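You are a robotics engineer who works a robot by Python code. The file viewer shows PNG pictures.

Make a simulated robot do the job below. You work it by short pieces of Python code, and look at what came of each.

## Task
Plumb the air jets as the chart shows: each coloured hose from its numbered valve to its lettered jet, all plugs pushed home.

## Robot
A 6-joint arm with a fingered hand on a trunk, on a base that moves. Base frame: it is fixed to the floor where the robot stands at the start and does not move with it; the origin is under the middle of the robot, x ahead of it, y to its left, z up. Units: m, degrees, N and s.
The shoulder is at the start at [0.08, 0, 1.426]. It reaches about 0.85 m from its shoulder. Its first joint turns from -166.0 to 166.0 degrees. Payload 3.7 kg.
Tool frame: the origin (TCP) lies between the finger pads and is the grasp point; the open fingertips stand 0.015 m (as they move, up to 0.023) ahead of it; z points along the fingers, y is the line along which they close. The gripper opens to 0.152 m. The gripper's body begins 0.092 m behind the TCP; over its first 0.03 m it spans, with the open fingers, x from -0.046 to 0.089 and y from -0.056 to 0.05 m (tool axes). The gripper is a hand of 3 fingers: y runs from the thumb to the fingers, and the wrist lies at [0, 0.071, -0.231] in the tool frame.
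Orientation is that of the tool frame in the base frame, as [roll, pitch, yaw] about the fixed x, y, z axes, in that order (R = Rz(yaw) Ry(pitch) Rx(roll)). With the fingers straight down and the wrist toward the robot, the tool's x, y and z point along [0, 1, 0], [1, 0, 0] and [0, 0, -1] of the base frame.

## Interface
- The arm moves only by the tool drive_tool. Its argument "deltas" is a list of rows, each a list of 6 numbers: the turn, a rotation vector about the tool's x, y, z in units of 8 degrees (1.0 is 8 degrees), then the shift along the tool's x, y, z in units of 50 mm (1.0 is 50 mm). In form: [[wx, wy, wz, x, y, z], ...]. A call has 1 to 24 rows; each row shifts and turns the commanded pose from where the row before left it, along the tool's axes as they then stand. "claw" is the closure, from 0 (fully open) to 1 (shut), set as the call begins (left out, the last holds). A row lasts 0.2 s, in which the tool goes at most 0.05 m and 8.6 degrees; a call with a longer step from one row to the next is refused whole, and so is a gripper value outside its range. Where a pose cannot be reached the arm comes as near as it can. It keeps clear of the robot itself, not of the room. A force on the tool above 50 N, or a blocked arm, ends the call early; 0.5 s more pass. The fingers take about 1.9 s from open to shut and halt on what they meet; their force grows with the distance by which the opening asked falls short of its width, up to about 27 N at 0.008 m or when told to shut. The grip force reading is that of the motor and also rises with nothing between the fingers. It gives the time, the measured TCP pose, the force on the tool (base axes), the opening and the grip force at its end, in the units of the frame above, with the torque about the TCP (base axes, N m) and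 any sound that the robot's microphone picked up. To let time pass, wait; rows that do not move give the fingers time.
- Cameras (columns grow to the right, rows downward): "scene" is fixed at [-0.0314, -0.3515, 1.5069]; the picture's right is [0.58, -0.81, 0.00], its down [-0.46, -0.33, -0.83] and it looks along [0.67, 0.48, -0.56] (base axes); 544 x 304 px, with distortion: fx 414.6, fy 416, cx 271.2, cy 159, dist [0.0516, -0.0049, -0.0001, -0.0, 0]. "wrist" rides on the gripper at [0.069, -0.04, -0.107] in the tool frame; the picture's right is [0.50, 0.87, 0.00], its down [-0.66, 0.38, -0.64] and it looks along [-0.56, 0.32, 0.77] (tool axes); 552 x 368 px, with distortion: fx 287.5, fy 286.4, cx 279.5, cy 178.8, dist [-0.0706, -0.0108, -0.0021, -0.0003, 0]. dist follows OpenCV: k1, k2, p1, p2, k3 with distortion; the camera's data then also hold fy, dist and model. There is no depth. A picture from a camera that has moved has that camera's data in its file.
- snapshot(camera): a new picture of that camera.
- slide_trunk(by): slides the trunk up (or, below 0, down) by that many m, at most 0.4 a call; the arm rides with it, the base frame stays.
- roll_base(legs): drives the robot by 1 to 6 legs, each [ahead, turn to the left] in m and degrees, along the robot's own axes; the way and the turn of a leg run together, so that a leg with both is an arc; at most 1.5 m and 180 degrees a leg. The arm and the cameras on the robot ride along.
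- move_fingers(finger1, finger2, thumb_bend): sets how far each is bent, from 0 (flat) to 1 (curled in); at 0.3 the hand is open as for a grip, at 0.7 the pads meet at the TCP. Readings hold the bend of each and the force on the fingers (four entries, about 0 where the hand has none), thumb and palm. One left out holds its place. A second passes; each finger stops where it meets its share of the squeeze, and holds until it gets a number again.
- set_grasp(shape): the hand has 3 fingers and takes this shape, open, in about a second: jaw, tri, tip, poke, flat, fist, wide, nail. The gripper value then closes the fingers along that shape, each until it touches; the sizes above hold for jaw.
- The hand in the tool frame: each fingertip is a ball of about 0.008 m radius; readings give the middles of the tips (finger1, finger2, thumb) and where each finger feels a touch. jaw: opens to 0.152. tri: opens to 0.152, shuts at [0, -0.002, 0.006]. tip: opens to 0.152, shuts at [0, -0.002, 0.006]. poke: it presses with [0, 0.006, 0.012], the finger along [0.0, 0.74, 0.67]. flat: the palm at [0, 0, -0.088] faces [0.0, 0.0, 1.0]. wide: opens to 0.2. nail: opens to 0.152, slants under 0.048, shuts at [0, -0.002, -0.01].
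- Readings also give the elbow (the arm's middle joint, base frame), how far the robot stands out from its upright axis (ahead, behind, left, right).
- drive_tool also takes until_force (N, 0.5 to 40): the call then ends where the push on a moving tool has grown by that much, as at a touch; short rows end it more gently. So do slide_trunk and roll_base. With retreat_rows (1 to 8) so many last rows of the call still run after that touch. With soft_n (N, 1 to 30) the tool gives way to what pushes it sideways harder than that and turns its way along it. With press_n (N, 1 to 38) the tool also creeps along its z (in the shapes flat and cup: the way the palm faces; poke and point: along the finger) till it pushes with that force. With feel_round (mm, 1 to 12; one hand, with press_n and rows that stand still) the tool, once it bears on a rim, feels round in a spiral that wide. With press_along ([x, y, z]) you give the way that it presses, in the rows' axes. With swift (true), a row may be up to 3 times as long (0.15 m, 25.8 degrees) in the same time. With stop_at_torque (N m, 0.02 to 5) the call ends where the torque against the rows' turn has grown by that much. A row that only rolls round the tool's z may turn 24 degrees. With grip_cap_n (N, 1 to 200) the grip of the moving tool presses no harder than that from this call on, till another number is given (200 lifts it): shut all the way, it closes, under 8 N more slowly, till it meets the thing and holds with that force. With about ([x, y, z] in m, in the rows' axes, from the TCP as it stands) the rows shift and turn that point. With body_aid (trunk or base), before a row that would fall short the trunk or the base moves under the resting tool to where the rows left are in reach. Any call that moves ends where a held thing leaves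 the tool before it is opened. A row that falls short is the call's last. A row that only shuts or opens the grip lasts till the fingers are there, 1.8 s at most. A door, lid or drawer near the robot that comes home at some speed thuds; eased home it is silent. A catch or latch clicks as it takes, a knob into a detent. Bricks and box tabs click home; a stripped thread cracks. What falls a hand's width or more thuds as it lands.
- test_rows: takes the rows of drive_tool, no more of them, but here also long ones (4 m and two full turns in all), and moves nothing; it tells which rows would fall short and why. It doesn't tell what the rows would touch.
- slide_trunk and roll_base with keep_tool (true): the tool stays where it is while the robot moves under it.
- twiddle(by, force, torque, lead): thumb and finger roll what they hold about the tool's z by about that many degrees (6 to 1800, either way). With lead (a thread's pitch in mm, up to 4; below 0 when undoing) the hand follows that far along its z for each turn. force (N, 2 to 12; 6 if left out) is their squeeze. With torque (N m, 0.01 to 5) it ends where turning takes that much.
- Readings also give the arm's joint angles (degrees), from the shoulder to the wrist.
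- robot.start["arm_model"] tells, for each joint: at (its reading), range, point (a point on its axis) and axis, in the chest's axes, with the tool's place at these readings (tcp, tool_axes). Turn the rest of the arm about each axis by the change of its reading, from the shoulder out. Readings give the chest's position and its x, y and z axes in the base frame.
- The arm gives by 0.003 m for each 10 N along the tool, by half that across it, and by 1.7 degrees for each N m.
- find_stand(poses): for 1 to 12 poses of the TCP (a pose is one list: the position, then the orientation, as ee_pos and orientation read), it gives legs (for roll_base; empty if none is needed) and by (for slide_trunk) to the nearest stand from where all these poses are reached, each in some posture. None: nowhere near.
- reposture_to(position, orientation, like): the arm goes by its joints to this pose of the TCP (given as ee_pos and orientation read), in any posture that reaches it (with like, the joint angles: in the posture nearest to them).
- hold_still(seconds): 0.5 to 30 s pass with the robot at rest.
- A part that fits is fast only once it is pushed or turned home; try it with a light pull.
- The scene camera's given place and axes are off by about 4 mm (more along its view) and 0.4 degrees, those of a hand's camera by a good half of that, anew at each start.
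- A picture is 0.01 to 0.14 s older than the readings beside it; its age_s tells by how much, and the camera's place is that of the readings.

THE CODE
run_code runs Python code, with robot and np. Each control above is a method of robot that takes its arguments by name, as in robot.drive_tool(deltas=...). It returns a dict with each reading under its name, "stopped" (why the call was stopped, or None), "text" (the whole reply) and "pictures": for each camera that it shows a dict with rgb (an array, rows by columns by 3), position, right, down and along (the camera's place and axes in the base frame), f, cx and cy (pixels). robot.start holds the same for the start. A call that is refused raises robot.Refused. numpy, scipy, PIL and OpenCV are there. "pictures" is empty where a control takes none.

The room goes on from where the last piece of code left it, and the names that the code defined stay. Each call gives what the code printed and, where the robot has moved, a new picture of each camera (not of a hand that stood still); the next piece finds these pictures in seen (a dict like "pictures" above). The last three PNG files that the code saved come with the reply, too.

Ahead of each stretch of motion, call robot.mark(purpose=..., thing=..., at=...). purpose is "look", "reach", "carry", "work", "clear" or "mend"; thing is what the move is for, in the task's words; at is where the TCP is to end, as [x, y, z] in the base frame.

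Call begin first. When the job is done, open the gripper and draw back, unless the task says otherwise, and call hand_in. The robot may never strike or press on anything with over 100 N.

Request:
begin()

```text
The code runs in /workdir/runs/start0.
time_s: 0.0
ee_pos: [0.3695, 0.4712, 1.0803]
orientation: [179.9, 0.0, 90.0]
force: [-0.8, 0.5, 0.8]
wrist_torque: [0.0, -0.02, 0.0]
grip_width: 0.1522
finger_force: 0.0
shape: jaw
bend: [0.3, 0.3, 0.3]
finger forces: [0.0, 0.0, 0.1, 0.0, 0.0, 0.0]
fingertips: [[0.0732, 0.0423, 0.0057], [-0.0729, 0.041, 0.006], [0.0002, -0.0847, 0.0055]]
joint angles: [-52.7, 68.6, 0.0, 24.1, 34.4, -115.2, 61.3]
elbow: [0.281, 0.263, 1.3332]
trunk travel left (down, up): [-0.786, 0.054]
robot x, y, heading: [0.0019, 0.0011, 0.0]
stands out: [0.501, 0.268, 0.568, 0.304]
chest position: [0.0004, 0.0004, 1.4272]
chest axes: [[1.0, 0.0, 0.0], [0.0, 1.0, -0.0002], [0.0, 0.0002, 1.0]]
at 0 s; pictures: scene, wrist
```

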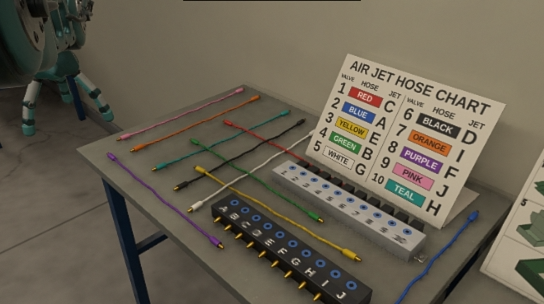

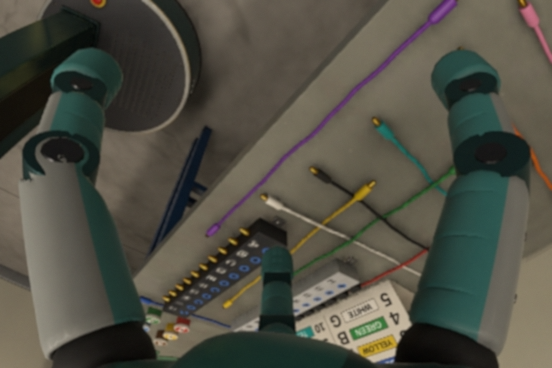

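```python
import cv2, json
from PIL import Image
print(robot.start.keys())
for k,v in robot.start.items():
    if k not in('pictures','text'): print(k,v)
for c,p in robot.start['pictures'].items():
    print(c,{k:(v if k!='rgb' else v.shape) for k,v in p.items()})
def up(rgb,name,box=None,s=3):
    im=Image.fromarray(rgb)
    if box: im=im.crop(box)
    im=im.resize((int(im.width*s),int(im.height*s)),Image.BICUBIC); im.save(name)
up(robot.start['pictures']['scene']['rgb'],'s.png',s=3)
up(robot.start['pictures']['wrist']['rgb'],'w.png',s=3)
print(dir(robot))
```

```text
dict_keys(['stopped', 'text', 'time_s', 'ee_pos', 'orientation', 'force', 'wrist_torque', 'grip_width', 'finger_force', 'shape', 'bend', 'finger forces', 'fingertips', 'joint angles', 'elbow', 'trunk travel left (down, up)', 'robot x, y, heading', 'stands out', 'chest position', 'chest axes', 'pictures', 'arm_model'])
stopped None
time_s 0.0
ee_pos [0.3695, 0.4712, 1.0803]
orientation [179.9, 0.0, 90.0]
force [-0.8, 0.5, 0.8]
wrist_torque [0.0, -0.02, 0.0]
grip_width 0.1522
finger_force 0.0
shape jaw
bend [0.3, 0.3, 0.3]
finger forces [0.0, 0.0, 0.1, 0.0, 0.0, 0.0]
fingertips [[0.0732, 0.0423, 0.0057], [-0.0729, 0.041, 0.006], [0.0002, -0.0847, 0.0055]]
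joint angles [-52.7, 68.6, 0.0, 24.1, 34.4, -115.2, 61.3]
elbow [0.281, 0.263, 1.3332]
trunk travel left (down, up) [-0.786, 0.054]
robot x, y, heading [0.0019, 0.0011, 0.0]
stands out [0.501, 0.268, 0.568, 0.304]
chest position [0.0004, 0.0004, 1.4272]
chest axes [[1.0, 0.0, 0.0], [0.0, 1.0, -0.0002], [0.0, 0.0002, 1.0]]
arm_model {'at': [-52.66, 68.62, 0.0, 24.07, 34.37, -115.17, 61.34], 'range': [[-164.0, 164.0], [-66.0, 124.0], [0.0, 0.0], [2.0, 147.0], [-164.0, 164.0], [-115.0, 55.0], [-172.0, 172.0]], 'point': [[0.08, -0.0003, 0.0983], [0.08, -0.0003, 0.0001], [0.1378, 0.0756, -0.0373], [0.2805, 0.2626, -0.0917], [0.3322, 0.3304, -0.1228], [0.44, 0.4718, -0.1144], [0.395, 0.4718, -0.1681]], 'axis': [[0.0, 0.0002, -1.0], [0.7951, -0.6065, -0.0001], [0.0, 0.0, 0.0], [0.7951, -0.6065, -0.0001], [0.6059, 0.7942, 0.0469], [0.6723, -0.4795, -0.564], [-0.6427, 0.0001, -0.7661]], 'slides': [False, False, False, False, False, False, False], 'tcp': [0.3694, 0.4718, -0.345], 'tool_axes': [[0.0, 1.0, 0.0001], [1.0, 0.0, 0.0001], [0.0001, 0.0001, -1.0]]}
scene {'position': array([-0.0314, -0.3515,  1.5069]), 'right': array([ 0.5826, -0.8127,  0.    ]), 'down': array([-0.4558, -0.3267, -0.828 ]), 'along': array([ 0.6729,  0.4824, -0.5608]), 'f': 414.6, 'cx': 271.2, 'cy': 159.0, 'fy': 416.0, 'dist': array([ 0.0516, -0.0049, -0.0001, -0.    ,  0.    ]), 'model': 'radial', 'age_s': 0.043, 'rgb': (304, 544, 3)}
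wrist {'position': array([0.3307, 0.5425, 1.1876]), 'right': array([ 8.662e-01,  4.997e-01, -8.000e-04]), 'down': array([ 0.3826, -0.6623,  0.6441]), 'along': array([ 0.3213, -0.5582, -0.765 ]), 'f': 287.5, 'cx': 279.5, 'cy': 178.8, 'fy': 286.4, 'dist': array([-0.0706, -0.0108, -0.0021, -0.0003,  0.    ]), 'model': 'radial', 'age_s': 0.045, 'rgb': (368, 552, 3)}
['Refused', '__class__', '__delattr__', '__dict__', '__dir__', '__doc__', '__eq__', '__firstlineno__', '__format__', '__ge__', '__getattr__', '__getattribute__', '__getstate__', '__gt__', '__hash__', '__init__', '__init_subclass__', '__le__', '__lt__', '__module__', '__ne__', '__new__', '__reduce__', '__reduce_ex__', '__repr__', '__setattr__', '__sizeof__', '__static_attributes__', '__str__', '__subclasshook__', '__weakref__', '_answer', '_n', 'start']
at 0 s; pictures: s.png, w.png
```

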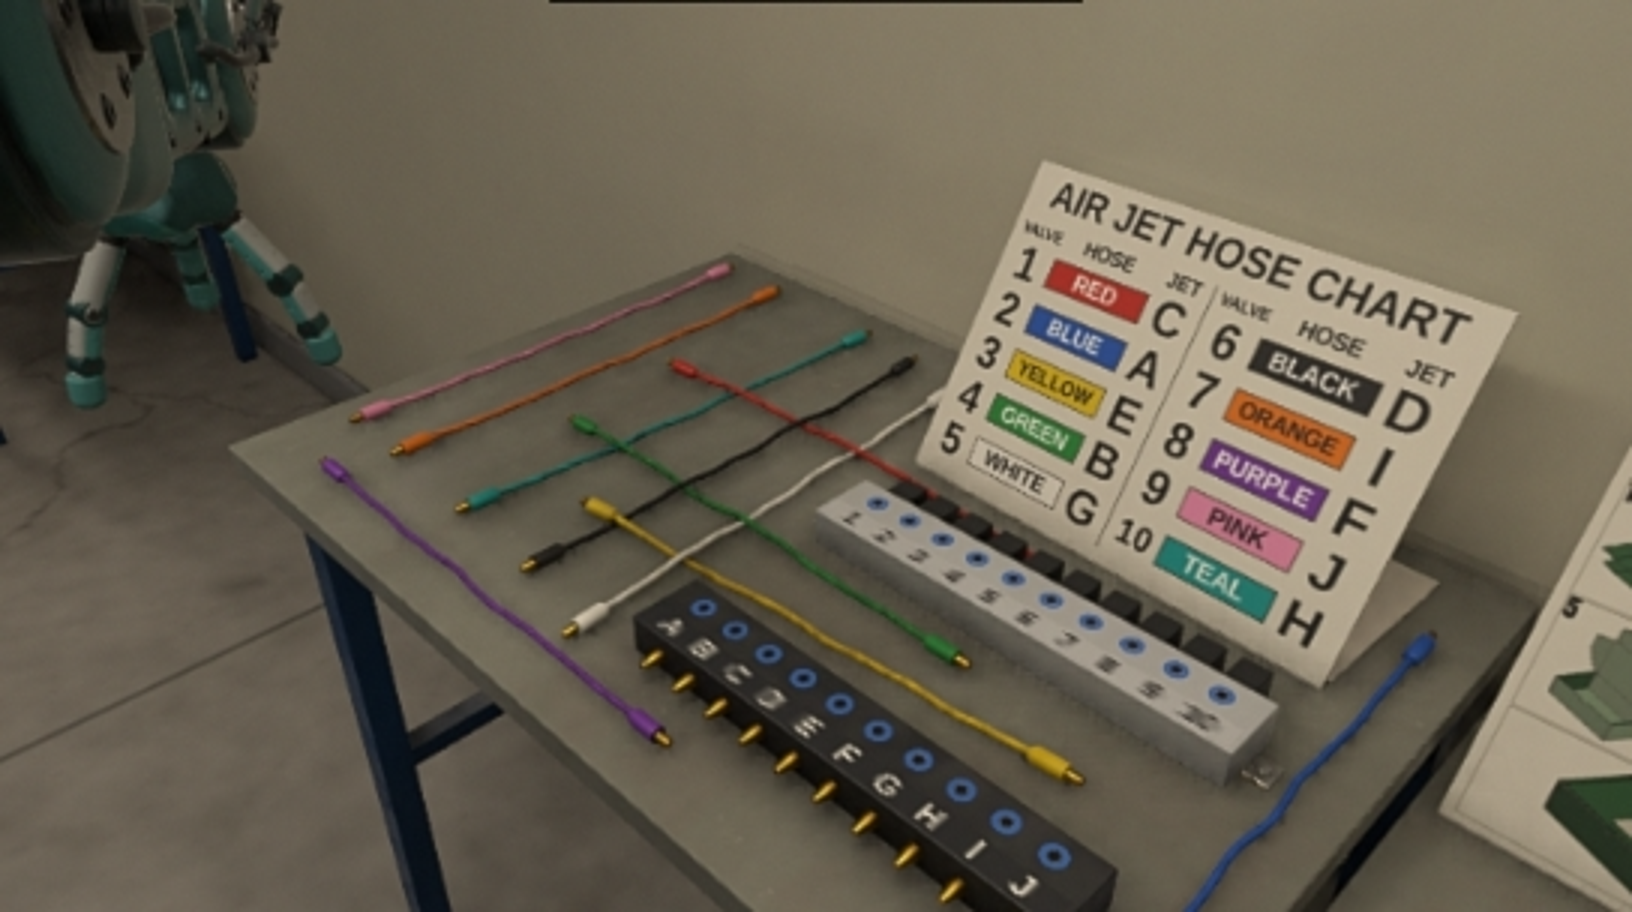

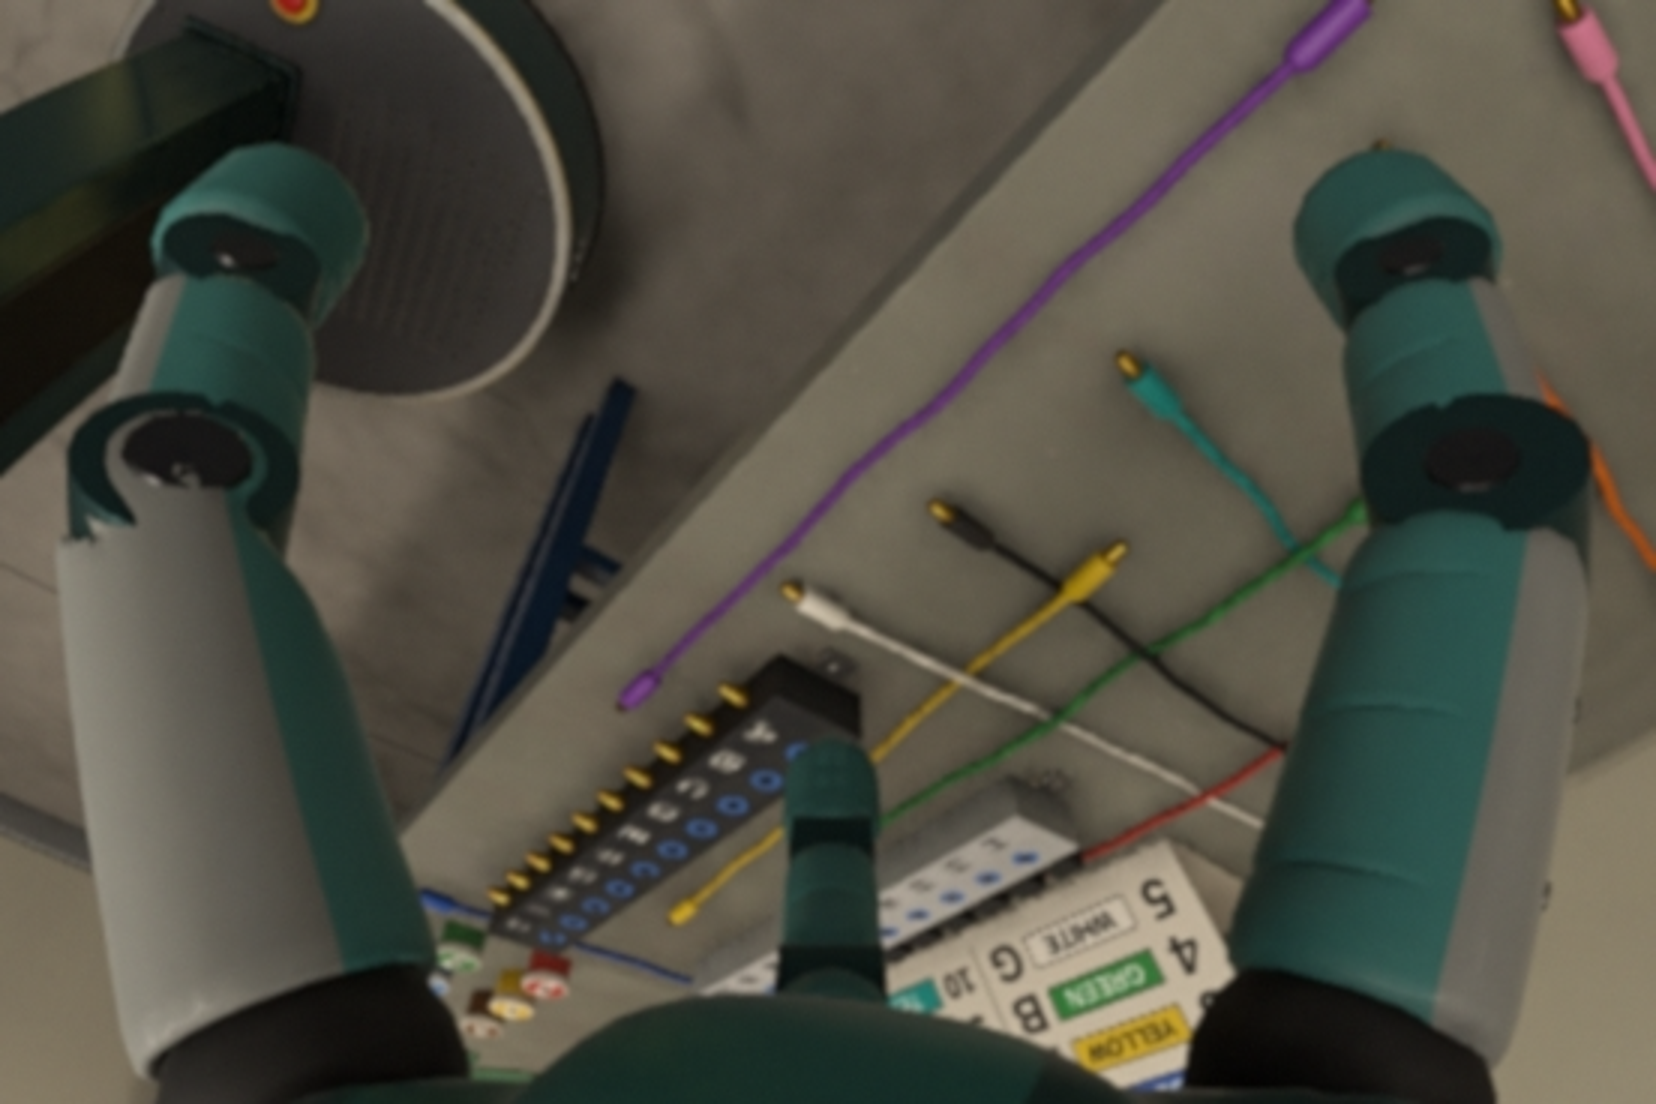

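```python
from scipy.spatial.transform import Rotation as Rot
def avg(cam,n=6):
    ps=[robot.snapshot(camera=cam)['pictures'][cam] for i in range(n)]
    p=dict(ps[-1]); p['rgb']=np.mean([q['rgb'].astype(float) for q in ps],0).round().astype(np.uint8); return p
S0=avg('scene',10); W0=avg('wrist',10)
def K(p): return np.array([[p['f'],0,p['cx']],[0,p['fy'],p['cy']],[0,0,1.]])
def Rc(p): return np.array([p['right'],p['down'],p['along']]).T
def ray(p,uv):
    n=cv2.undistortPointsIter(np.array(uv,float).reshape(-1,1,2),K(p),np.array(p['dist'],float),None,None,(3,50,1e-9)).reshape(-1,2)
    d=np.c_[n,np.ones(len(n))]@Rc(p).T
    d/=np.linalg.norm(d,axis=1)[:,None]
    return d[0] if np.ndim(uv)==1 else d
def proj(p,X):
    X=np.array(X,float); c=(X.reshape(-1,3)-p['position'])@Rc(p)
    uv=cv2.projectPoints(c,np.zeros(3),np.zeros(3),K(p),np.array(p['dist'],float))[0].reshape(-1,2)
    return uv[0] if X.ndim==1 else uv
def onz(p,uv,z):
    d=ray(p,uv); o=np.array(p['position'])
    return o+d*((z-o[2])/d[...,2])[...,None]
def tri(obs):
    A=np.zeros((3,3));b=np.zeros(3)
    for p,uv in obs:
        d=ray(p,uv);M=np.eye(3)-np.outer(d,d);A+=M;b+=M@p['position']
    X=np.linalg.solve(A,b)
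    return X,[np.round(proj(p,X)-uv,1) for p,uv in obs]
np.set_printoptions(precision=4,suppress=True,linewidth=150)
f=lambda u,v:((u+.5)/3-.5,(v+.5)/3-.5)
for n,a,b in [('purple near tip',(670,743),(620,709)),('white tip',(565,634),(785,587)),('black tip',(523,570),(934,507)),('teal tip',(457,510),(1120,355)),('yellow tip',(583,499),(1124,546)),('B',(735,630),(765,780)),('C',(768,653),(733,805)),('J',(1054,856),(552,938)),('1',(877,503),(1026,858)),('2',(909,521),(988,878)),('yel2',(1048,763),(683,913)),('purple far',(335,469),(1328,35)),('pink',(374,410),(1590,47))]:
    print(n,tri([(S0,f(*a)),(W0,f(*b))]))
up(S0['rgb'],'s.png',(90,70,330,260),6)
up(S0['rgb'],'s2.png',(250,130,544,304),5)
```

```text
purple near tip (array([0.4249, 0.1032, 0.8473]), [array([ 0.1, -0.1]), array([-0.1, -0.1])])
white tip (array([0.4653, 0.249 , 0.8472]), [array([ 0.1, -0.1]), array([-0.2, -0.2])])
black tip (array([0.5032, 0.3361, 0.848 ]), [array([ 0.3, -0.3]), array([-0.4, -0.5])])
teal tip (array([0.5276, 0.4478, 0.8486]), [array([-0. ,  0.1]), array([0.1, 0.1])])
yellow tip (array([0.6038, 0.3652, 0.8507]), [array([-0.1,  0.2]), array([0.2, 0.2])])
B (array([0.5209, 0.1196, 0.8766]), [array([-0.1,  0.2]), array([0.1, 0.1])])
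C (array([0.5156, 0.0836, 0.8764]), [array([-0. ,  0.1]), array([0., 0.])])
J (array([ 0.4728, -0.1735,  0.8762]), [array([ 0. , -0.1]), array([-0.1, -0.1])])
1 (array([0.7246, 0.1234, 0.8762]), [array([-0.1,  0.3]), array([0.2, 0.2])])
2 (array([0.7186, 0.0866, 0.8758]), [array([-0.1,  0.3]), array([0.2, 0.2])])
yel2 (array([ 0.5648, -0.1264,  0.8494]), [array([ 0.1, -0.3]), array([-0.2, -0.3])])
purple far (array([0.5034, 0.586 , 0.8535]), [array([ 0.3, -0.2]), array([-0.6, -0.7])])
pink (array([0.5929, 0.6443, 0.8536]), [array([ 0.1, -0.1]), array([-0.4, -0.4])])
at 0 s; pictures: s.png, s2.png
```

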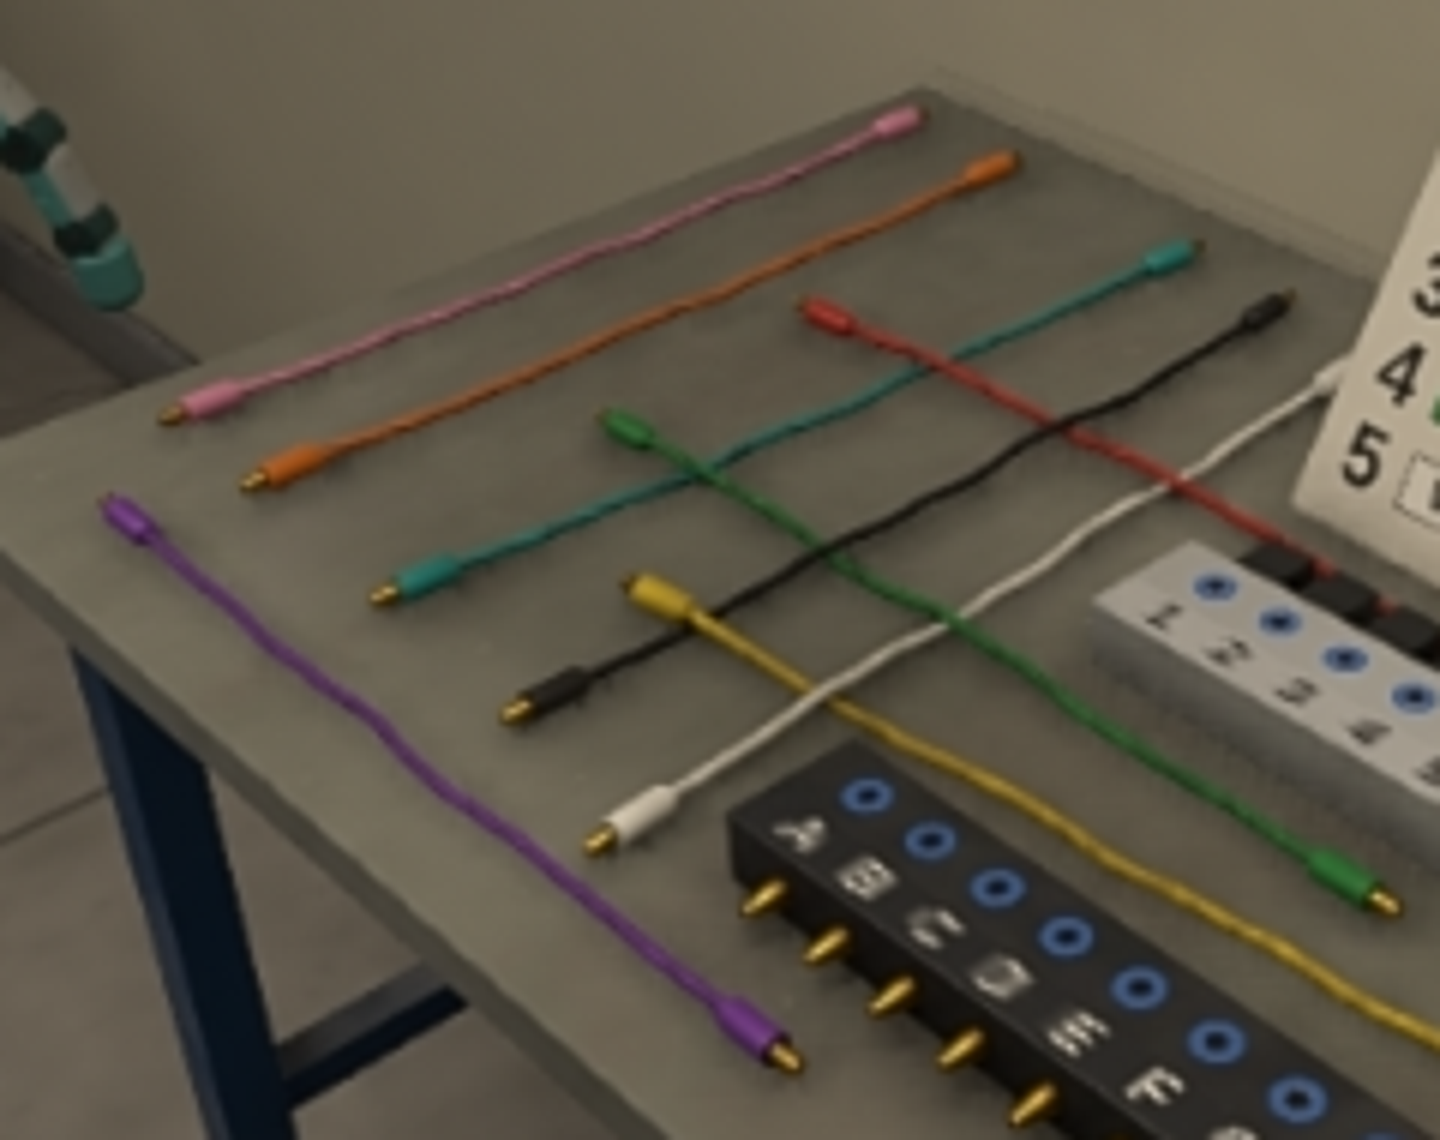

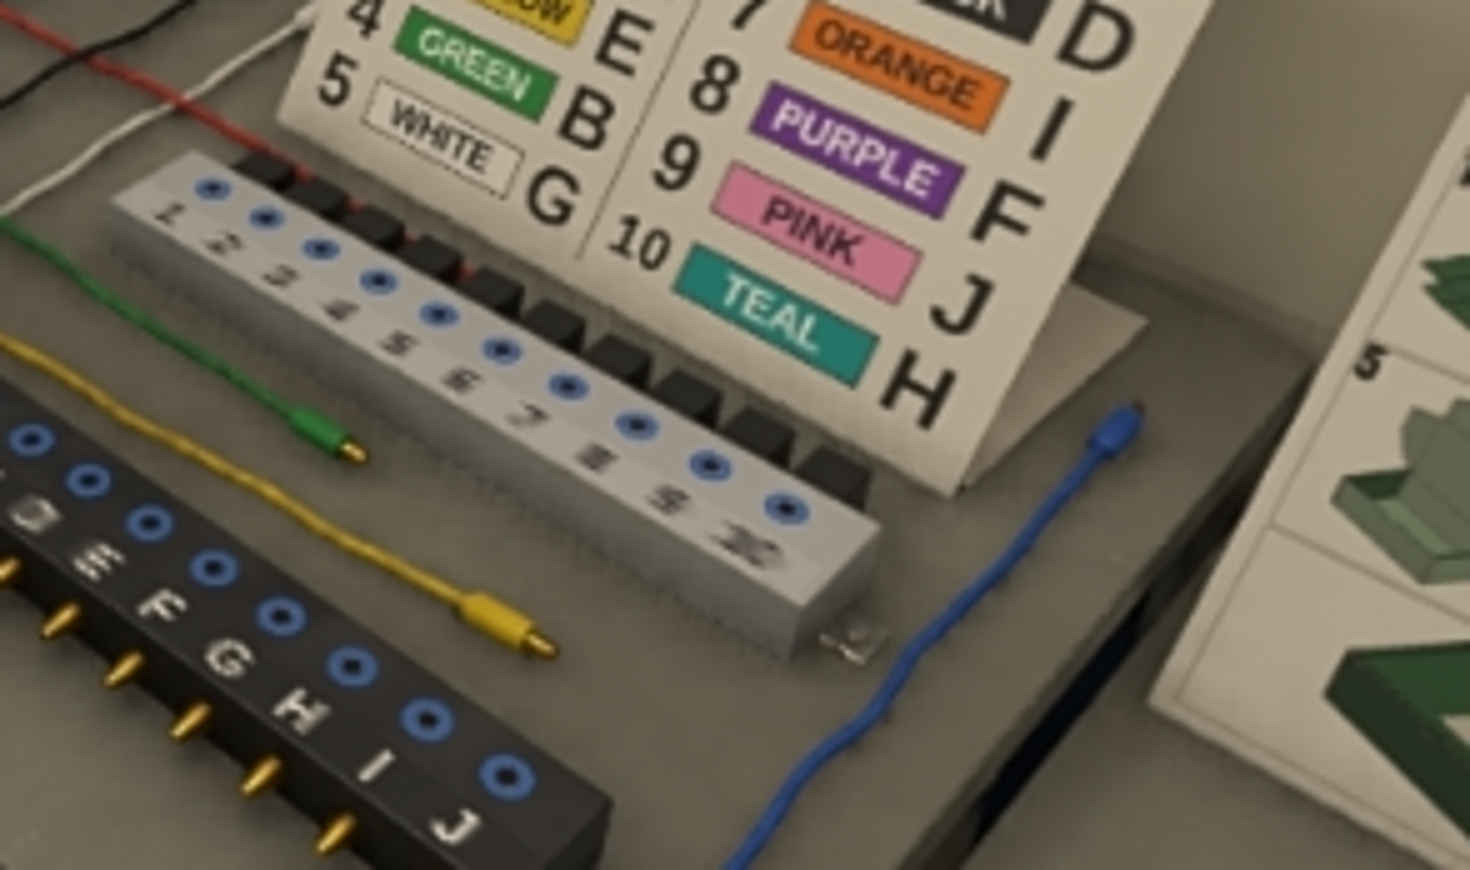

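```python
def ortho(p,z,x0=0.30,x1=1.15,y0=-0.45,y1=0.80,res=0.001,name=None,grid=0.1):
    xs=np.arange(x1,x0,-res); ys=np.arange(y1,y0,-res)
    X,Y=np.meshgrid(xs,ys,indexing='ij')
    P=np.stack([X,Y,np.full_like(X,z)],-1).reshape(-1,3)
    c=(P-p['position'])@Rc(p)
    n=c[:,:2]/np.maximum(c[:,2:],1e-4); r2=(n**2).sum(1); d=p['dist']
    k=1+d[0]*r2+d[1]*r2**2
    u=p['f']*(n[:,0]*k+2*d[2]*n[:,0]*n[:,1]+d[3]*(r2+2*n[:,0]**2))+p['cx']; v=p['fy']*(n[:,1]*k+d[2]*(r2+2*n[:,1]**2)+2*d[3]*n[:,0]*n[:,1])+p['cy']
    u[(r2>2.2)|(c[:,2]<0)]=-10
    im=cv2.remap(p['rgb'],u.reshape(X.shape).astype(np.float32),v.reshape(X.shape).astype(np.float32),cv2.INTER_CUBIC)
    im=np.clip(im.astype(float)*1.3,0,255).astype(np.uint8)
    if grid:
        ov=im.copy()
        for x in np.arange(np.ceil(x0/grid)*grid,x1,grid):
            r=int(round((x1-x)/res)); cv2.line(ov,(0,r),(im.shape[1],r),(255,255,255),1); cv2.putText(im,'%.2f'%x,(2,r-2),0,0.45,(255,255,0),1);cv2.putText(ov,'%.2f'%x,(2,r-2),0,0.45,(255,255,0),1)
        for y in np.arange(np.ceil(y0/grid)*grid,y1,grid):
            r=int(round((y1-y)/res)); cv2.line(ov,(r,0),(r,im.shape[0]),(255,255,255),1); cv2.putText(im,'%.2f'%y,(r+2,12),0,0.45,(255,255,0),1);cv2.putText(ov,'%.2f'%y,(r+2,12),0,0.45,(255,255,0),1)
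        im=cv2.addWeighted(im,0.75,ov,0.25,0)
    if name: Image.fromarray(im).save(name)
    return im
ortho(S0,0.848,name='o.png',res=0.0008);ortho(W0,0.848,name='o2.png',res=0.0008)
print([onz(S0,f(*a),0.842) for a in [(918,463),(1322,686),(1436,582)]])
# chart corners
for a in [(1043,161),(1518,313)]: print(S0['position'],ray(S0,f(*a)))
print(robot.find_stand(poses=[[0.7,0.1,0.95,180,0,90]]))
```

```text
[array([0.8459, 0.154 , 0.842 ]), array([ 0.7627, -0.2561,  0.842 ]), array([ 0.9442, -0.2939,  0.842 ])]
[-0.0314 -0.3515  1.5069] [ 0.854   0.3976 -0.3356]
[-0.0314 -0.3515  1.5069] [ 0.9172  0.0631 -0.3934]
{'stopped': None, 'text': 'legs: None\nby: None', 'legs': None, 'by': None, 'pictures': {}}
at 0 s; pictures: scene, wrist, o.png, o2.png
```

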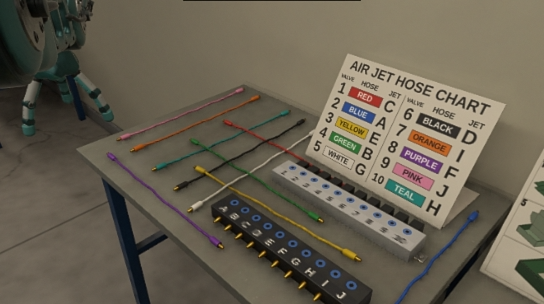

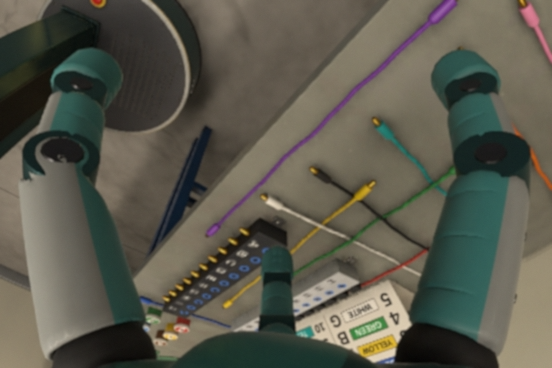

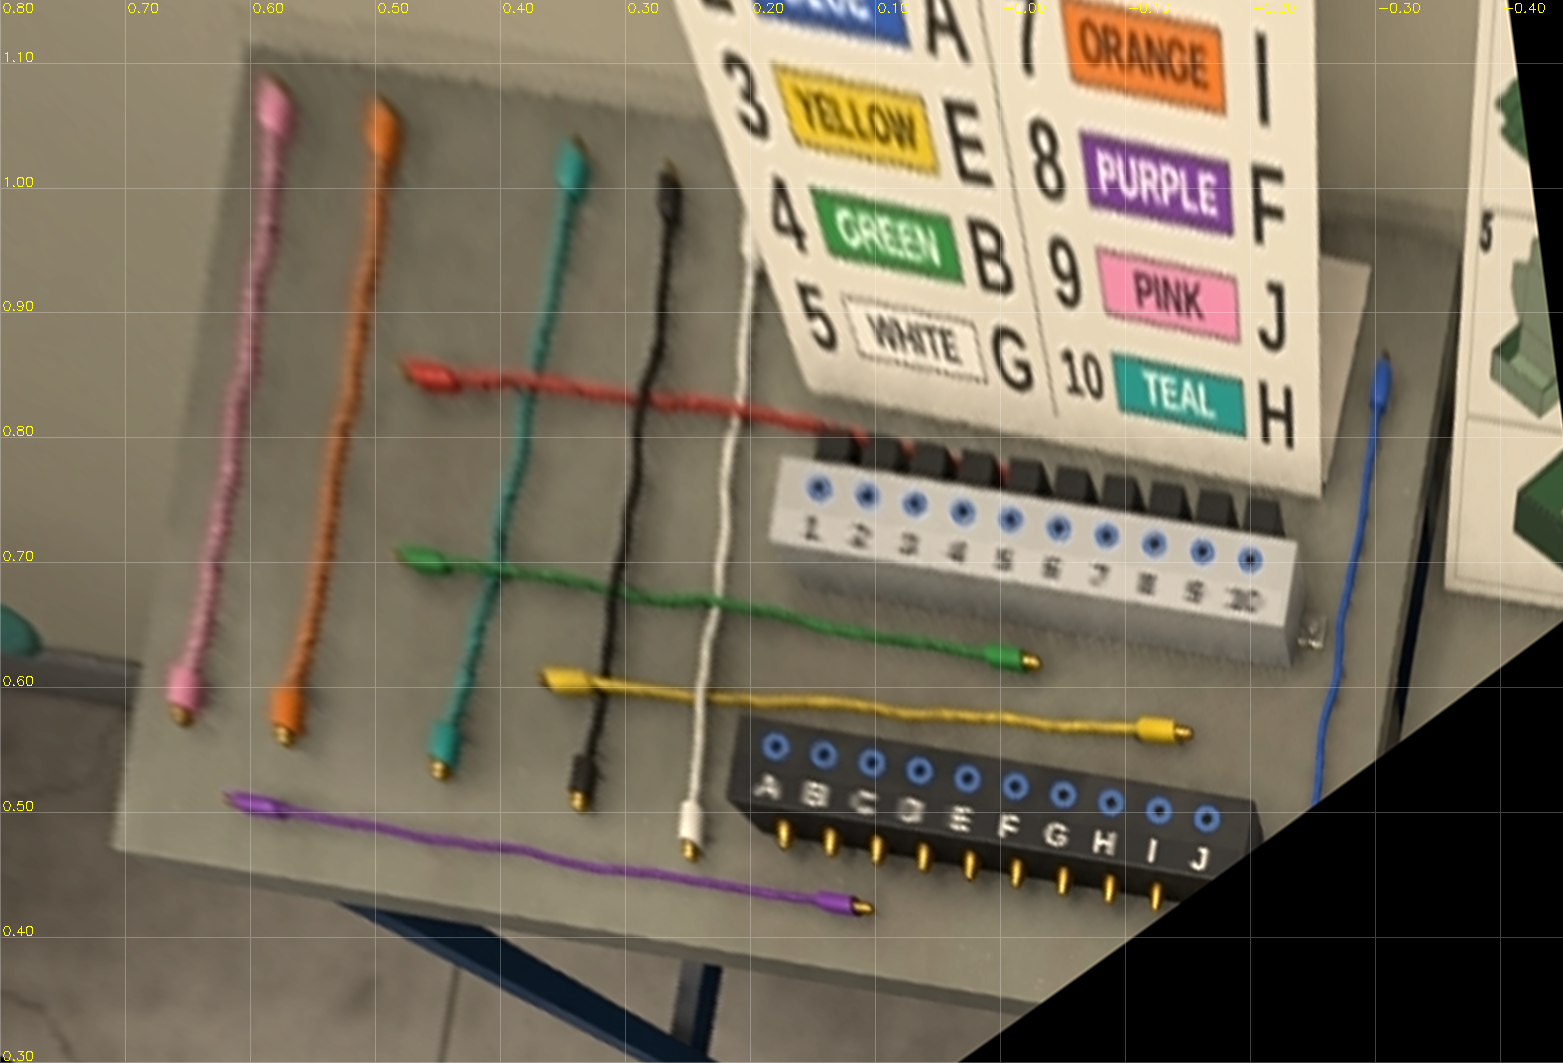

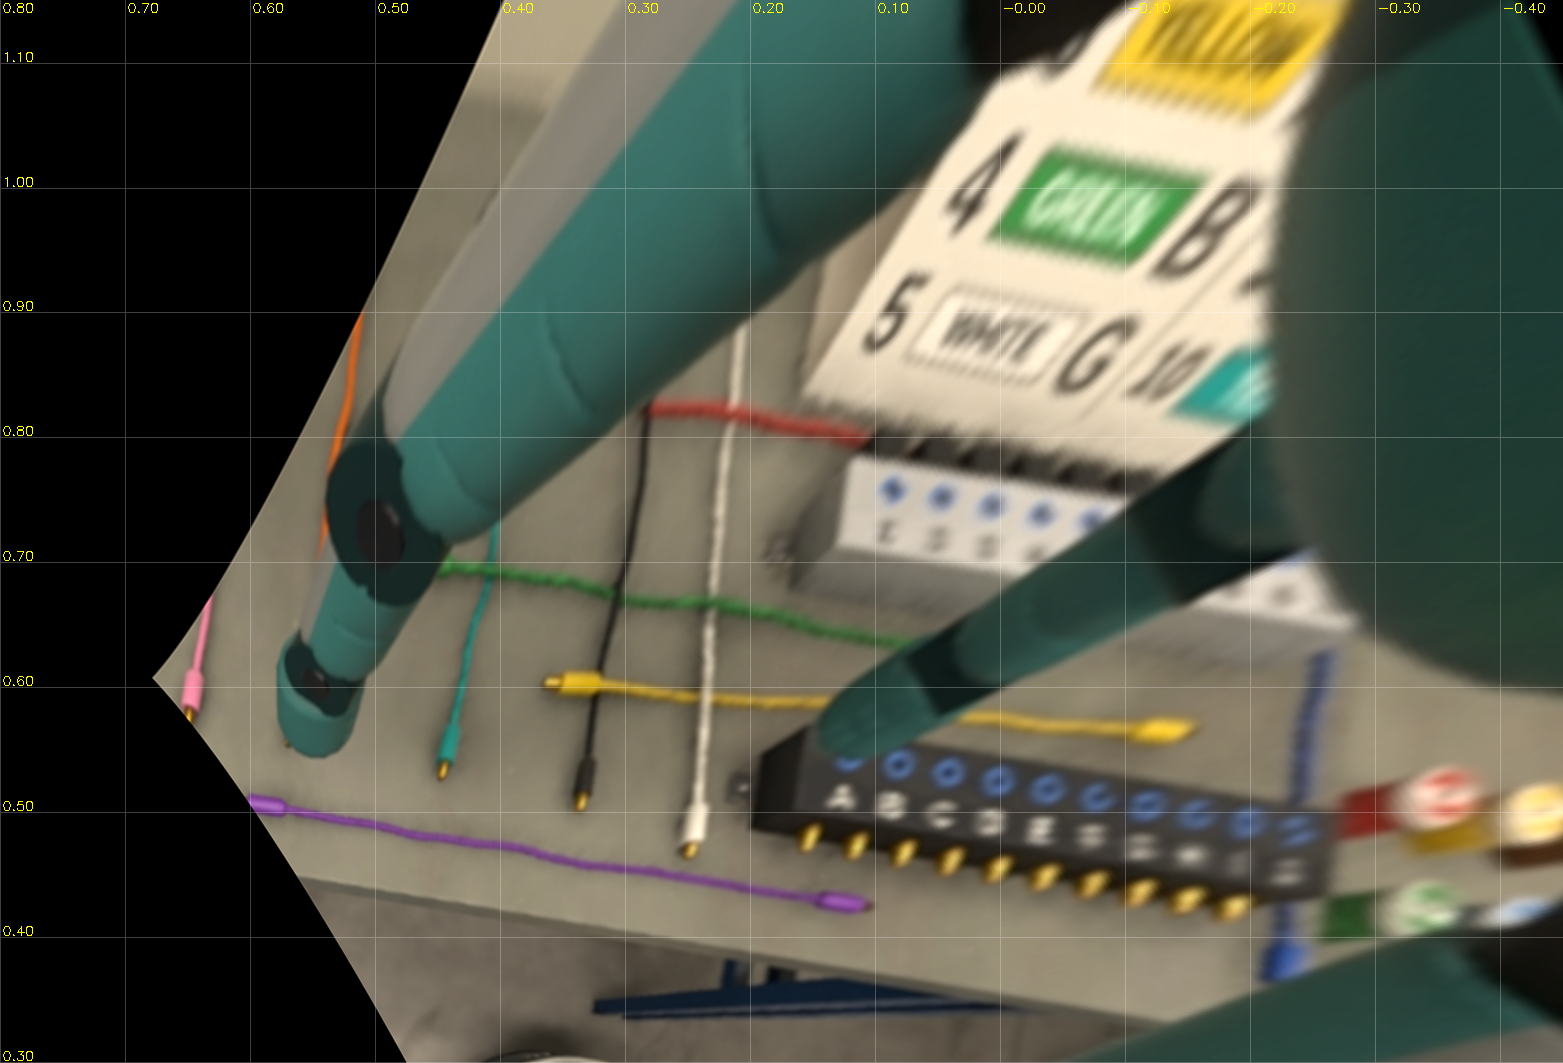

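```python
AM=robot.start['arm_model']; IDX=[0,1,3,4,5,6]
AT=np.array(AM['at'])[IDX]; RNG=np.array(AM['range'])[IDX]; PT=np.array(AM['point'])[IDX]; AX=np.array(AM['axis'])[IDX]; AX/=np.linalg.norm(AX,axis=1)[:,None]
R0=Rot.from_matrix(np.array(AM['tool_axes']).T).as_matrix(); P0=np.array(AM['tcp'])
def rod(a,t):
    Kk=np.array([[0,-a[2],a[1]],[a[2],0,-a[0]],[-a[1],a[0],0]]); return np.eye(3)+np.sin(t)*Kk+(1-np.cos(t))*Kk@Kk
def fk(q,full=False):
    R=np.eye(3);t=np.zeros(3);ax=[];pt=[]
    for i in range(6):
        ax.append(R@AX[i]);pt.append(R@PT[i]+t)
        Ri=rod(AX[i],np.radians(q[i]-AT[i])); t=R@(PT[i]-Ri@PT[i])+t; R=R@Ri
    p=R@P0+t; Rt=R@R0
    return (p,Rt,np.array(ax),np.array(pt)) if full else (p,Rt)
WT=R0.T@(PT[4]-P0); print('wrist in tool',WT, 'flange axis',R0.T@AX[5])
for q in [[0,0,0,0,0,0],[0,60,30,0,-30,0],[0,60,30,30,-30,0],[0,60,30,0,-30,30]]:
    p,R,ax,pt=fk(np.array(q,float),True); print(q,p,'\n',R.T,'\n',pt,'\n',ax)
# base outline from wrist picture
for a in [(566,250),(520,90),(520,350),(400,395),(430,2),(120,50),(290,130),(295,70),(190,22)]:
    print(a,[onz(W0,f(*a),z)[:2] for z in (0.15,0.25,0.35)])
for a in [(620,380),(455,760),(600,560)]: print('leg',onz(W0,f(*a),0.0))
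print(onz(S0,f(312,535),0.82),onz(S0,f(345,570),0.82),onz(S0,f(231,447),0.842))
```

```text
wrist in tool [ 0.      0.0706 -0.2306] flange axis [ 0.     -0.6428  0.766 ]
[0, 0, 0, 0, 0, 0] [ 0.1739 -0.0001 -0.825 ] 
 [[ 0.      1.      0.0002]
 [ 0.7661 -0.0001  0.6427]
 [ 0.6427  0.0002 -0.7661]] 
 [[ 0.08   -0.0003  0.0983]
 [ 0.08   -0.0003  0.0001]
 [ 0.115  -0.0002 -0.3412]
 [ 0.0799 -0.0002 -0.425 ]
 [ 0.0799 -0.0001 -0.603 ]
 [ 0.0799 -0.0001 -0.673 ]] 
 [[ 0.      0.0002 -1.    ]
 [ 0.0001 -1.     -0.0002]
 [ 0.0001 -1.     -0.0002]
 [-0.0002  0.0001 -1.    ]
 [ 0.0001 -1.     -0.0002]
 [-0.0001  0.0002 -1.    ]]
[0, 60, 30, 0, -30, 0] [ 0.8941 -0.0002 -0.2049] 
 [[-0.0001  1.      0.0003]
 [-0.1735 -0.0003  0.9848]
 [ 0.9848  0.      0.1735]] 
 [[ 0.08   -0.0003  0.0983]
 [ 0.08   -0.0003  0.0001]
 [ 0.3931 -0.0002 -0.1403]
 [ 0.4768 -0.0002 -0.1753]
 [ 0.6548 -0.0001 -0.1754]
 [ 0.7155 -0.0001 -0.2104]] 
 [[ 0.      0.0002 -1.    ]
 [ 0.0001 -1.     -0.0002]
 [ 0.0001 -1.     -0.0002]
 [ 1.      0.     -0.0002]
 [ 0.0001 -1.     -0.0002]
 [ 0.866   0.0002 -0.5001]]
[0, 60, 30, 30, -30, 0] [ 0.8941  0.0146 -0.201 ] 
 [[ 0.      0.8659  0.5002]
 [-0.1735 -0.4926  0.8528]
 [ 0.9848 -0.0868  0.1503]] 
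 [[ 0.08   -0.0003  0.0983]
 [ 0.08   -0.0003  0.0001]
 [ 0.3931 -0.0002 -0.1403]
 [ 0.4768 -0.0002 -0.1753]
 [ 0.6548 -0.0001 -0.1753]
 [ 0.7155  0.0174 -0.2057]] 
 [[ 0.      0.0002 -1.    ]
 [ 0.0001 -1.     -0.0002]
 [ 0.0001 -1.     -0.0002]
 [ 1.      0.     -0.0002]
 [-0.     -0.8659 -0.5002]
 [ 0.866   0.2502 -0.433 ]]
[0, 60, 30, 0, -30, 30] [ 0.8878 -0.0472 -0.2159] 
 [[ 0.25    0.8659  0.4332]
 [-0.2248 -0.3833  0.8959]
 [ 0.9418 -0.3213  0.0988]] 
 [[ 0.08   -0.0003  0.0983]
 [ 0.08   -0.0003  0.0001]
 [ 0.3931 -0.0002 -0.1403]
 [ 0.4768 -0.0002 -0.1753]
 [ 0.6548 -0.0001 -0.1754]
 [ 0.7155 -0.0001 -0.2104]] 
 [[ 0.      0.0002 -1.    ]
 [ 0.0001 -1.     -0.0002]
 [ 0.0001 -1.     -0.0002]
 [ 1.      0.     -0.0002]
 [ 0.0001 -1.     -0.0002]
 [ 0.866   0.0002 -0.5001]]
(566, 250) [array([0.2389, 0.0206]), array([0.2478, 0.0709]), array([0.2566, 0.1212])]
(520, 90) [array([0.1302, 0.1741]), array([0.1495, 0.2096]), array([0.1688, 0.2451])]
(520, 350) [array([ 0.23  , -0.1437]), array([ 0.2397, -0.0775]), array([ 0.2494, -0.0114])]
(400, 395) [array([ 0.1001, -0.2971]), array([ 0.1224, -0.2162]), array([ 0.1446, -0.1352])]
(430, 2) [array([0.0143, 0.2149]), array([0.0448, 0.2465]), array([0.0753, 0.2781])]
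(120, 50) [array([-0.3121,  0.0051]), array([-0.2502,  0.0569]), array([-0.1882,  0.1087])]
(290, 130) [array([-0.1009,  0.0038]), array([-0.0593,  0.0557]), array([-0.0177,  0.1076])]
(295, 70) [array([-0.1079,  0.0751]), array([-0.0657,  0.1201]), array([-0.0234,  0.1652])]
(190, 22) [array([-0.2332,  0.0732]), array([-0.1789,  0.1184]), array([-0.1245,  0.1637])]
leg [ 0.3698 -0.216   0.    ]
leg [ 0.3874 -1.3806  0.    ]
leg [ 0.4731 -0.5938  0.    ]
[0.4493 0.5593 0.82  ] [0.4342 0.492  0.82  ] [0.4775 0.7159 0.842 ]
at 0 s; pictures: none, as the robot has not moved
```

```python
Rz=lambda d:rod(np.array([0,0,1.]),np.radians(d)); Ry=lambda d:rod(np.array([0,1.,0]),np.radians(d)); Rx=lambda d:rod(np.array([1.,0,0]),np.radians(d))
RZ0=fk(np.zeros(6))[1]
U=np.array([0.035,-0.3412]);Fv=np.array([-0.0351,-0.2618]);LU=np.linalg.norm(U);LF=np.linalg.norm(Fv)
aU=np.arctan2(U[0],-U[1]);aF=np.arctan2(Fv[0],-Fv[1])
wrap=lambda a:(np.asarray(a)+180)%360-180
def ik(p,R,base):
    # base=(x,y,heading,chest z); returns list of solutions (both wrist flips) with margin
    Rb=Rz(base[2]); pl=Rb.T@(np.array(p)-np.array([base[0],base[1],base[3]])); Rl=Rb.T@R
    w=pl+Rl@WT-np.array([0.08,0,0]); r=np.hypot(w[0],w[1]); D=np.hypot(r,w[2])
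    if D>LU+LF-1e-4 or D<0.12: return []
    q1=-np.degrees(np.arctan2(w[1],w[0]))
    g=np.arccos((D*D-LU*LU-LF*LF)/(2*LU*LF)); q4=g+aU-aF
    q2=np.arctan2(r,-w[2])-np.arctan2(LF*np.sin(g),LU+LF*np.cos(g))-aU
    q2,q4=np.degrees(q2),np.degrees(q4)
    M=(Rz(-q1)@Ry(-(q2+q4))).T@Rl@RZ0.T
    out=[]
    b=np.degrees(np.arccos(np.clip(M[2,2],-1,1))); a=np.degrees(np.arctan2(M[1,2],M[0,2])); c=np.degrees(np.arctan2(M[2,1],-M[2,0]))
    for (aa,bb,cc) in((a,b,c),(a+180,-b,c+180)):
        out.append(np.array([q1,q2,q4,wrap(-aa),-bb,wrap(-cc)]))
    return out
def margin(q): return np.minimum(q-RNG[:,0],RNG[:,1]-q).min()
def RPY(o): return Rot.from_euler('xyz',o,degrees=True).as_matrix()
def rpy(R): return Rot.from_matrix(R).as_euler('xyz',degrees=True)
print(ik(robot.start['ee_pos'],RPY(robot.start['orientation']),(0,0,0,1.427)))
AZ={'f1':30,'f2':150,'th':-90}
def grasp_R(psi,theta,up='f1'):
    # plug tip points along world azimuth psi; tool z is theta below it; finger `up` is on the upper side
    a=np.array([np.cos(np.radians(psi)),np.sin(np.radians(psi)),0]);Z=np.array([0,0,1.]);t=np.radians(theta)
    z=np.cos(t)*a-np.sin(t)*Z; u=np.sin(t)*a+np.cos(t)*Z
    return np.array([u,np.cross(z,u),z]).T@Rz(-AZ[up])
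TY=-9.4
T2W=lambda d,l,z=0:Rz(TY)@np.array([d,l,z]); W2T=lambda p:Rz(-TY)@np.array(p)
for up_ in('f1','f2','th'):
  for psi in (0,90,180,-90):
    R=grasp_R(psi+TY,52,up_); p=np.array([0.55,0.2,0.85])
    print(up_,psi,'wrist',R@WT,'cam',R@np.array([0.069,-0.04,-0.107]),[(np.round(q),round(margin(q))) for q in ik(p,R,(0.05,0.1,0,1.33))[:1]])
```

```text
[array([ -52.6427,   68.0243,   25.1043,   34.3807, -115.5074,   61.5569]), array([ -52.6427,   68.0243,   25.1043, -145.6193,  115.5074, -118.4431])]
f1 0 wrist [-0.1226 -0.0417  0.2035] cam [-0.0228  0.0739  0.1088] [(array([-11.,   2., 110.,  26., -86.,  73.]), 29)]
f1 90 wrist [ 0.0417 -0.1226  0.2035] cam [-0.0739 -0.0228  0.1088] [(array([   3.,   29.,   69.,   21., -130.,  -26.]), -15)]
f1 180 wrist [0.1226 0.0417 0.2035] cam [ 0.0228 -0.0739  0.1088] []
f1 -90 wrist [-0.0417  0.1226  0.2035] cam [0.0739 0.0228 0.1088] [(array([-30.,  25.,  77., -32., -83., 177.]), -5)]
f2 0 wrist [-0.1026  0.079   0.2034] cam [-0.127   0.0209  0.0352] [(array([ -29.,   12.,   97.,  -39., -115.,  -25.]), 0)]
f2 90 wrist [-0.079  -0.1026  0.2034] cam [-0.0209 -0.127   0.0352] [(array([   0.,    8.,  102.,    8.,  -74., -129.]), 41)]
f2 180 wrist [ 0.1026 -0.079   0.2034] cam [ 0.127  -0.0209  0.0352] [(array([ -2.,  45.,  40.,  36., -91., 142.]), 24)]
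f2 -90 wrist [0.079  0.1026 0.2034] cam [0.0209 0.127  0.0352] [(array([ -22.,   53.,   22.,    6., -112.,   74.]), 3)]
th 0 wrist [-0.195   0.0323  0.1382] cam [-0.0452 -0.0625  0.1089] [(array([ -30.,   -6.,  104.,  -64.,  -44., -115.]), 43)]
th 90 wrist [-0.0323 -0.195   0.1382] cam [ 0.0625 -0.0452  0.1089] [(array([ 14.,  18.,  74.,  78., -95.,  91.]), 20)]
th 180 wrist [ 0.195  -0.0323  0.1382] cam [0.0452 0.0625 0.1089] []
th -90 wrist [0.0323 0.195  0.1382] cam [-0.0625  0.0452  0.1089] []
at 0 s; pictures: none, as the robot has not moved
```

```python
JP=[(703,607),(735,630),(768,653),(803,678),(839,703),(877,731),(918,760),(961,790),(1006,822),(1054,856)]
VP=[(877,503),(909,521),(942,539),(977,558),(1013,578),(1051,600),(1090,621),(1132,645),(1176,669),(1222,695)]
SOCK={}
for n,a in zip('ABCDEFGHIJ',JP): SOCK[n]=onz(S0,f(*a),0.8762)
for n,a in zip(range(1,11),VP): SOCK[str(n)]=onz(S0,f(*a),0.8762)
for n in SOCK: print(n,SOCK[n],W2T(SOCK[n]))
B0=(0,0,0,1.427)
yr=onz(S0,f(1028,753),0.849); yf=onz(S0,f(1066,772),0.849); yt=onz(S0,f(1083,781),0.849); print(yr,yf,yt)
for up_ in ('f1','th'):
 for th in (45,50):
  for cz in (1.30,1.36,1.427):
    R=grasp_R(-95,th,up_)
    print(up_,th,cz,[(np.round(q),round(margin(q))) for q in ik(yr,R,(0,0,0,cz))])
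def ins_R(h,theta,up='f1'):
    # plug points straight down; hand leans by theta toward azimuth h (finger `up` is on that side, below)
    hh=np.array([np.cos(np.radians(h)),np.sin(np.radians(h)),0]);D=np.array([0,0,-1.]);t=np.radians(theta)
    z=np.cos(t)*D-np.sin(t)*hh; u=np.sin(t)*D+np.cos(t)*hh
    return np.array([u,np.cross(z,u),z]).T@Rz(-AZ[up])
for h in range(-180,180,30):
    R=ins_R(h,26); print(h,'wrist',R@WT,'cam',R@np.array([0.069,-0.04,-0.107]),[(np.round(q),round(margin(q))) for q in ik(SOCK['E']+[0,0,0.02],R,B0)])
```

```text
A [0.5284 0.1574 0.8762] [0.4955 0.2416 0.8762]
B [0.5217 0.12   0.8762] [0.4951 0.2036 0.8762]
C [0.5159 0.0837 0.8762] [0.4953 0.1669 0.8762]
D [0.5094 0.0466 0.8762] [0.495  0.1292 0.8762]
E [0.5037 0.0107 0.8762] [0.4952 0.0929 0.8762]
F [ 0.4967 -0.0262  0.8762] [0.4943 0.0553 0.8762]
G [ 0.4906 -0.0634  0.8762] [0.4943 0.0176 0.8762]
H [ 0.4847 -0.1001  0.8762] [ 0.4946 -0.0196  0.8762]
I [ 0.4786 -0.1367  0.8762] [ 0.4945 -0.0567  0.8762]
J [ 0.4725 -0.1735  0.8762] [ 0.4945 -0.094   0.8762]
1 [0.7256 0.1238 0.8762] [0.6956 0.2406 0.8762]
2 [0.7193 0.0867 0.8762] [0.6954 0.203  0.8762]
3 [0.7137 0.0505 0.8762] [0.6958 0.1664 0.8762]
4 [0.7081 0.0138 0.8762] [0.6963 0.1292 0.8762]
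5 [ 0.7021 -0.0228  0.8762] [0.6964 0.0922 0.8762]
6 [ 0.695  -0.0601  0.8762] [0.6955 0.0542 0.8762]
7 [ 0.6898 -0.0958  0.8762] [0.6962 0.0181 0.8762]
8 [ 0.683  -0.1332  0.8762] [ 0.6956 -0.0198  0.8762]
9 [ 0.6774 -0.1699  0.8762] [ 0.696  -0.057   0.8762]
10 [ 0.6709 -0.2067  0.8762] [ 0.6957 -0.0943  0.8762]
[ 0.5644 -0.1107  0.849 ] [ 0.564  -0.1403  0.849 ] [ 0.5635 -0.1534  0.849 ]
f1 45 1.3 [(array([ -4.,  25.,  80., -25., -73., 146.]), 26), (array([ -4.,  25.,  80., 155.,  73., -34.]), -18)]
f1 45 1.36 [(array([ -4.,  25.,  67., -27., -62., 152.]), 20), (array([ -4.,  25.,  67., 153.,  62., -28.]), -7)]
f1 45 1.427 [(array([ -4.,  29.,  44., -34., -46., 163.]), 9), (array([ -4.,  29.,  44., 146.,  46., -17.]), 9)]
f1 50 1.3 [(array([ -2.,  25.,  83., -19., -75., 144.]), 28), (array([ -2.,  25.,  83., 161.,  75., -36.]), -20)]
f1 50 1.36 [(array([ -2.,  24.,  71., -21., -63., 149.]), 23), (array([ -2.,  24.,  71., 159.,  63., -31.]), -8)]
f1 50 1.427 [(array([ -2.,  27.,  51., -25., -47., 157.]), 15), (array([ -2.,  27.,  51., 155.,  47., -23.]), 8)]
th 45 1.3 []
th 45 1.36 []
th 45 1.427 []
th 50 1.3 [(array([ -10.,   46.,   28.,  -76., -102.,  -71.]), 13), (array([-10.,  46.,  28., 104., 102., 109.]), -47)]
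th 50 1.36 []
th 50 1.427 []
-180 wrist [-0.1328  0.0611  0.1918] cam [-0.0826 -0.0691  0.0787] [(array([-14.,   0.,  98., -49., -67., -90.]), 48), (array([-14.,   0.,  98., 131.,  67.,  90.]), -12)]
-150 wrist [-0.1456 -0.0135  0.1918] cam [-0.037  -0.1012  0.0787] [(array([   1.,   -4.,  102.,  -14.,  -43., -137.]), 35), (array([  1.,  -4., 102., 166.,  43.,  43.]), -2)]
-120 wrist [-0.1194 -0.0845  0.1918] cam [ 0.0186 -0.1061  0.0787] [(array([ 14.,   2.,  95.,  35., -51., 165.]), 7), (array([  14.,    2.,   95., -145.,   51.,  -15.]), 4)]
-90 wrist [-0.0611 -0.1328  0.1918] cam [ 0.0691 -0.0826  0.0787] [(array([ 19.,  14.,  79.,  54., -73., 133.]), 39), (array([  19.,   14.,   79., -126.,   73.,  -47.]), -18)]
-60 wrist [ 0.0135 -0.1456  0.1918] cam [ 0.1012 -0.037   0.0787] [(array([ 17.,  30.,  54.,  56., -91., 109.]), 24), (array([  17.,   30.,   54., -124.,   91.,  -71.]), -36)]
-30 wrist [ 0.0845 -0.1194  0.1918] cam [0.1061 0.0186 0.0787] []
0 wrist [ 0.1328 -0.0611  0.1918] cam [0.0826 0.0691 0.0787] []
30 wrist [0.1456 0.0135 0.1918] cam [0.037  0.1012 0.0787] []
60 wrist [0.1194 0.0845 0.1918] cam [-0.0186  0.1061  0.0787] []
90 wrist [0.0611 0.1328 0.1918] cam [-0.0691  0.0826  0.0787] []
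120 wrist [-0.0135  0.1456  0.1918] cam [-0.1012  0.037   0.0787] [(array([ -21.,   26.,   62.,  -51., -115.,  -42.]), 0), (array([-21.,  26.,  62., 129., 115., 138.]), -60)]
150 wrist [-0.0845  0.1194  0.1918] cam [-0.1061 -0.0186  0.0787] [(array([-21.,  11.,  84., -57., -95., -66.]), 20), (array([-21.,  11.,  84., 123.,  95., 114.]), -40)]
at 0 s; pictures: none, as the robot has not moved
```

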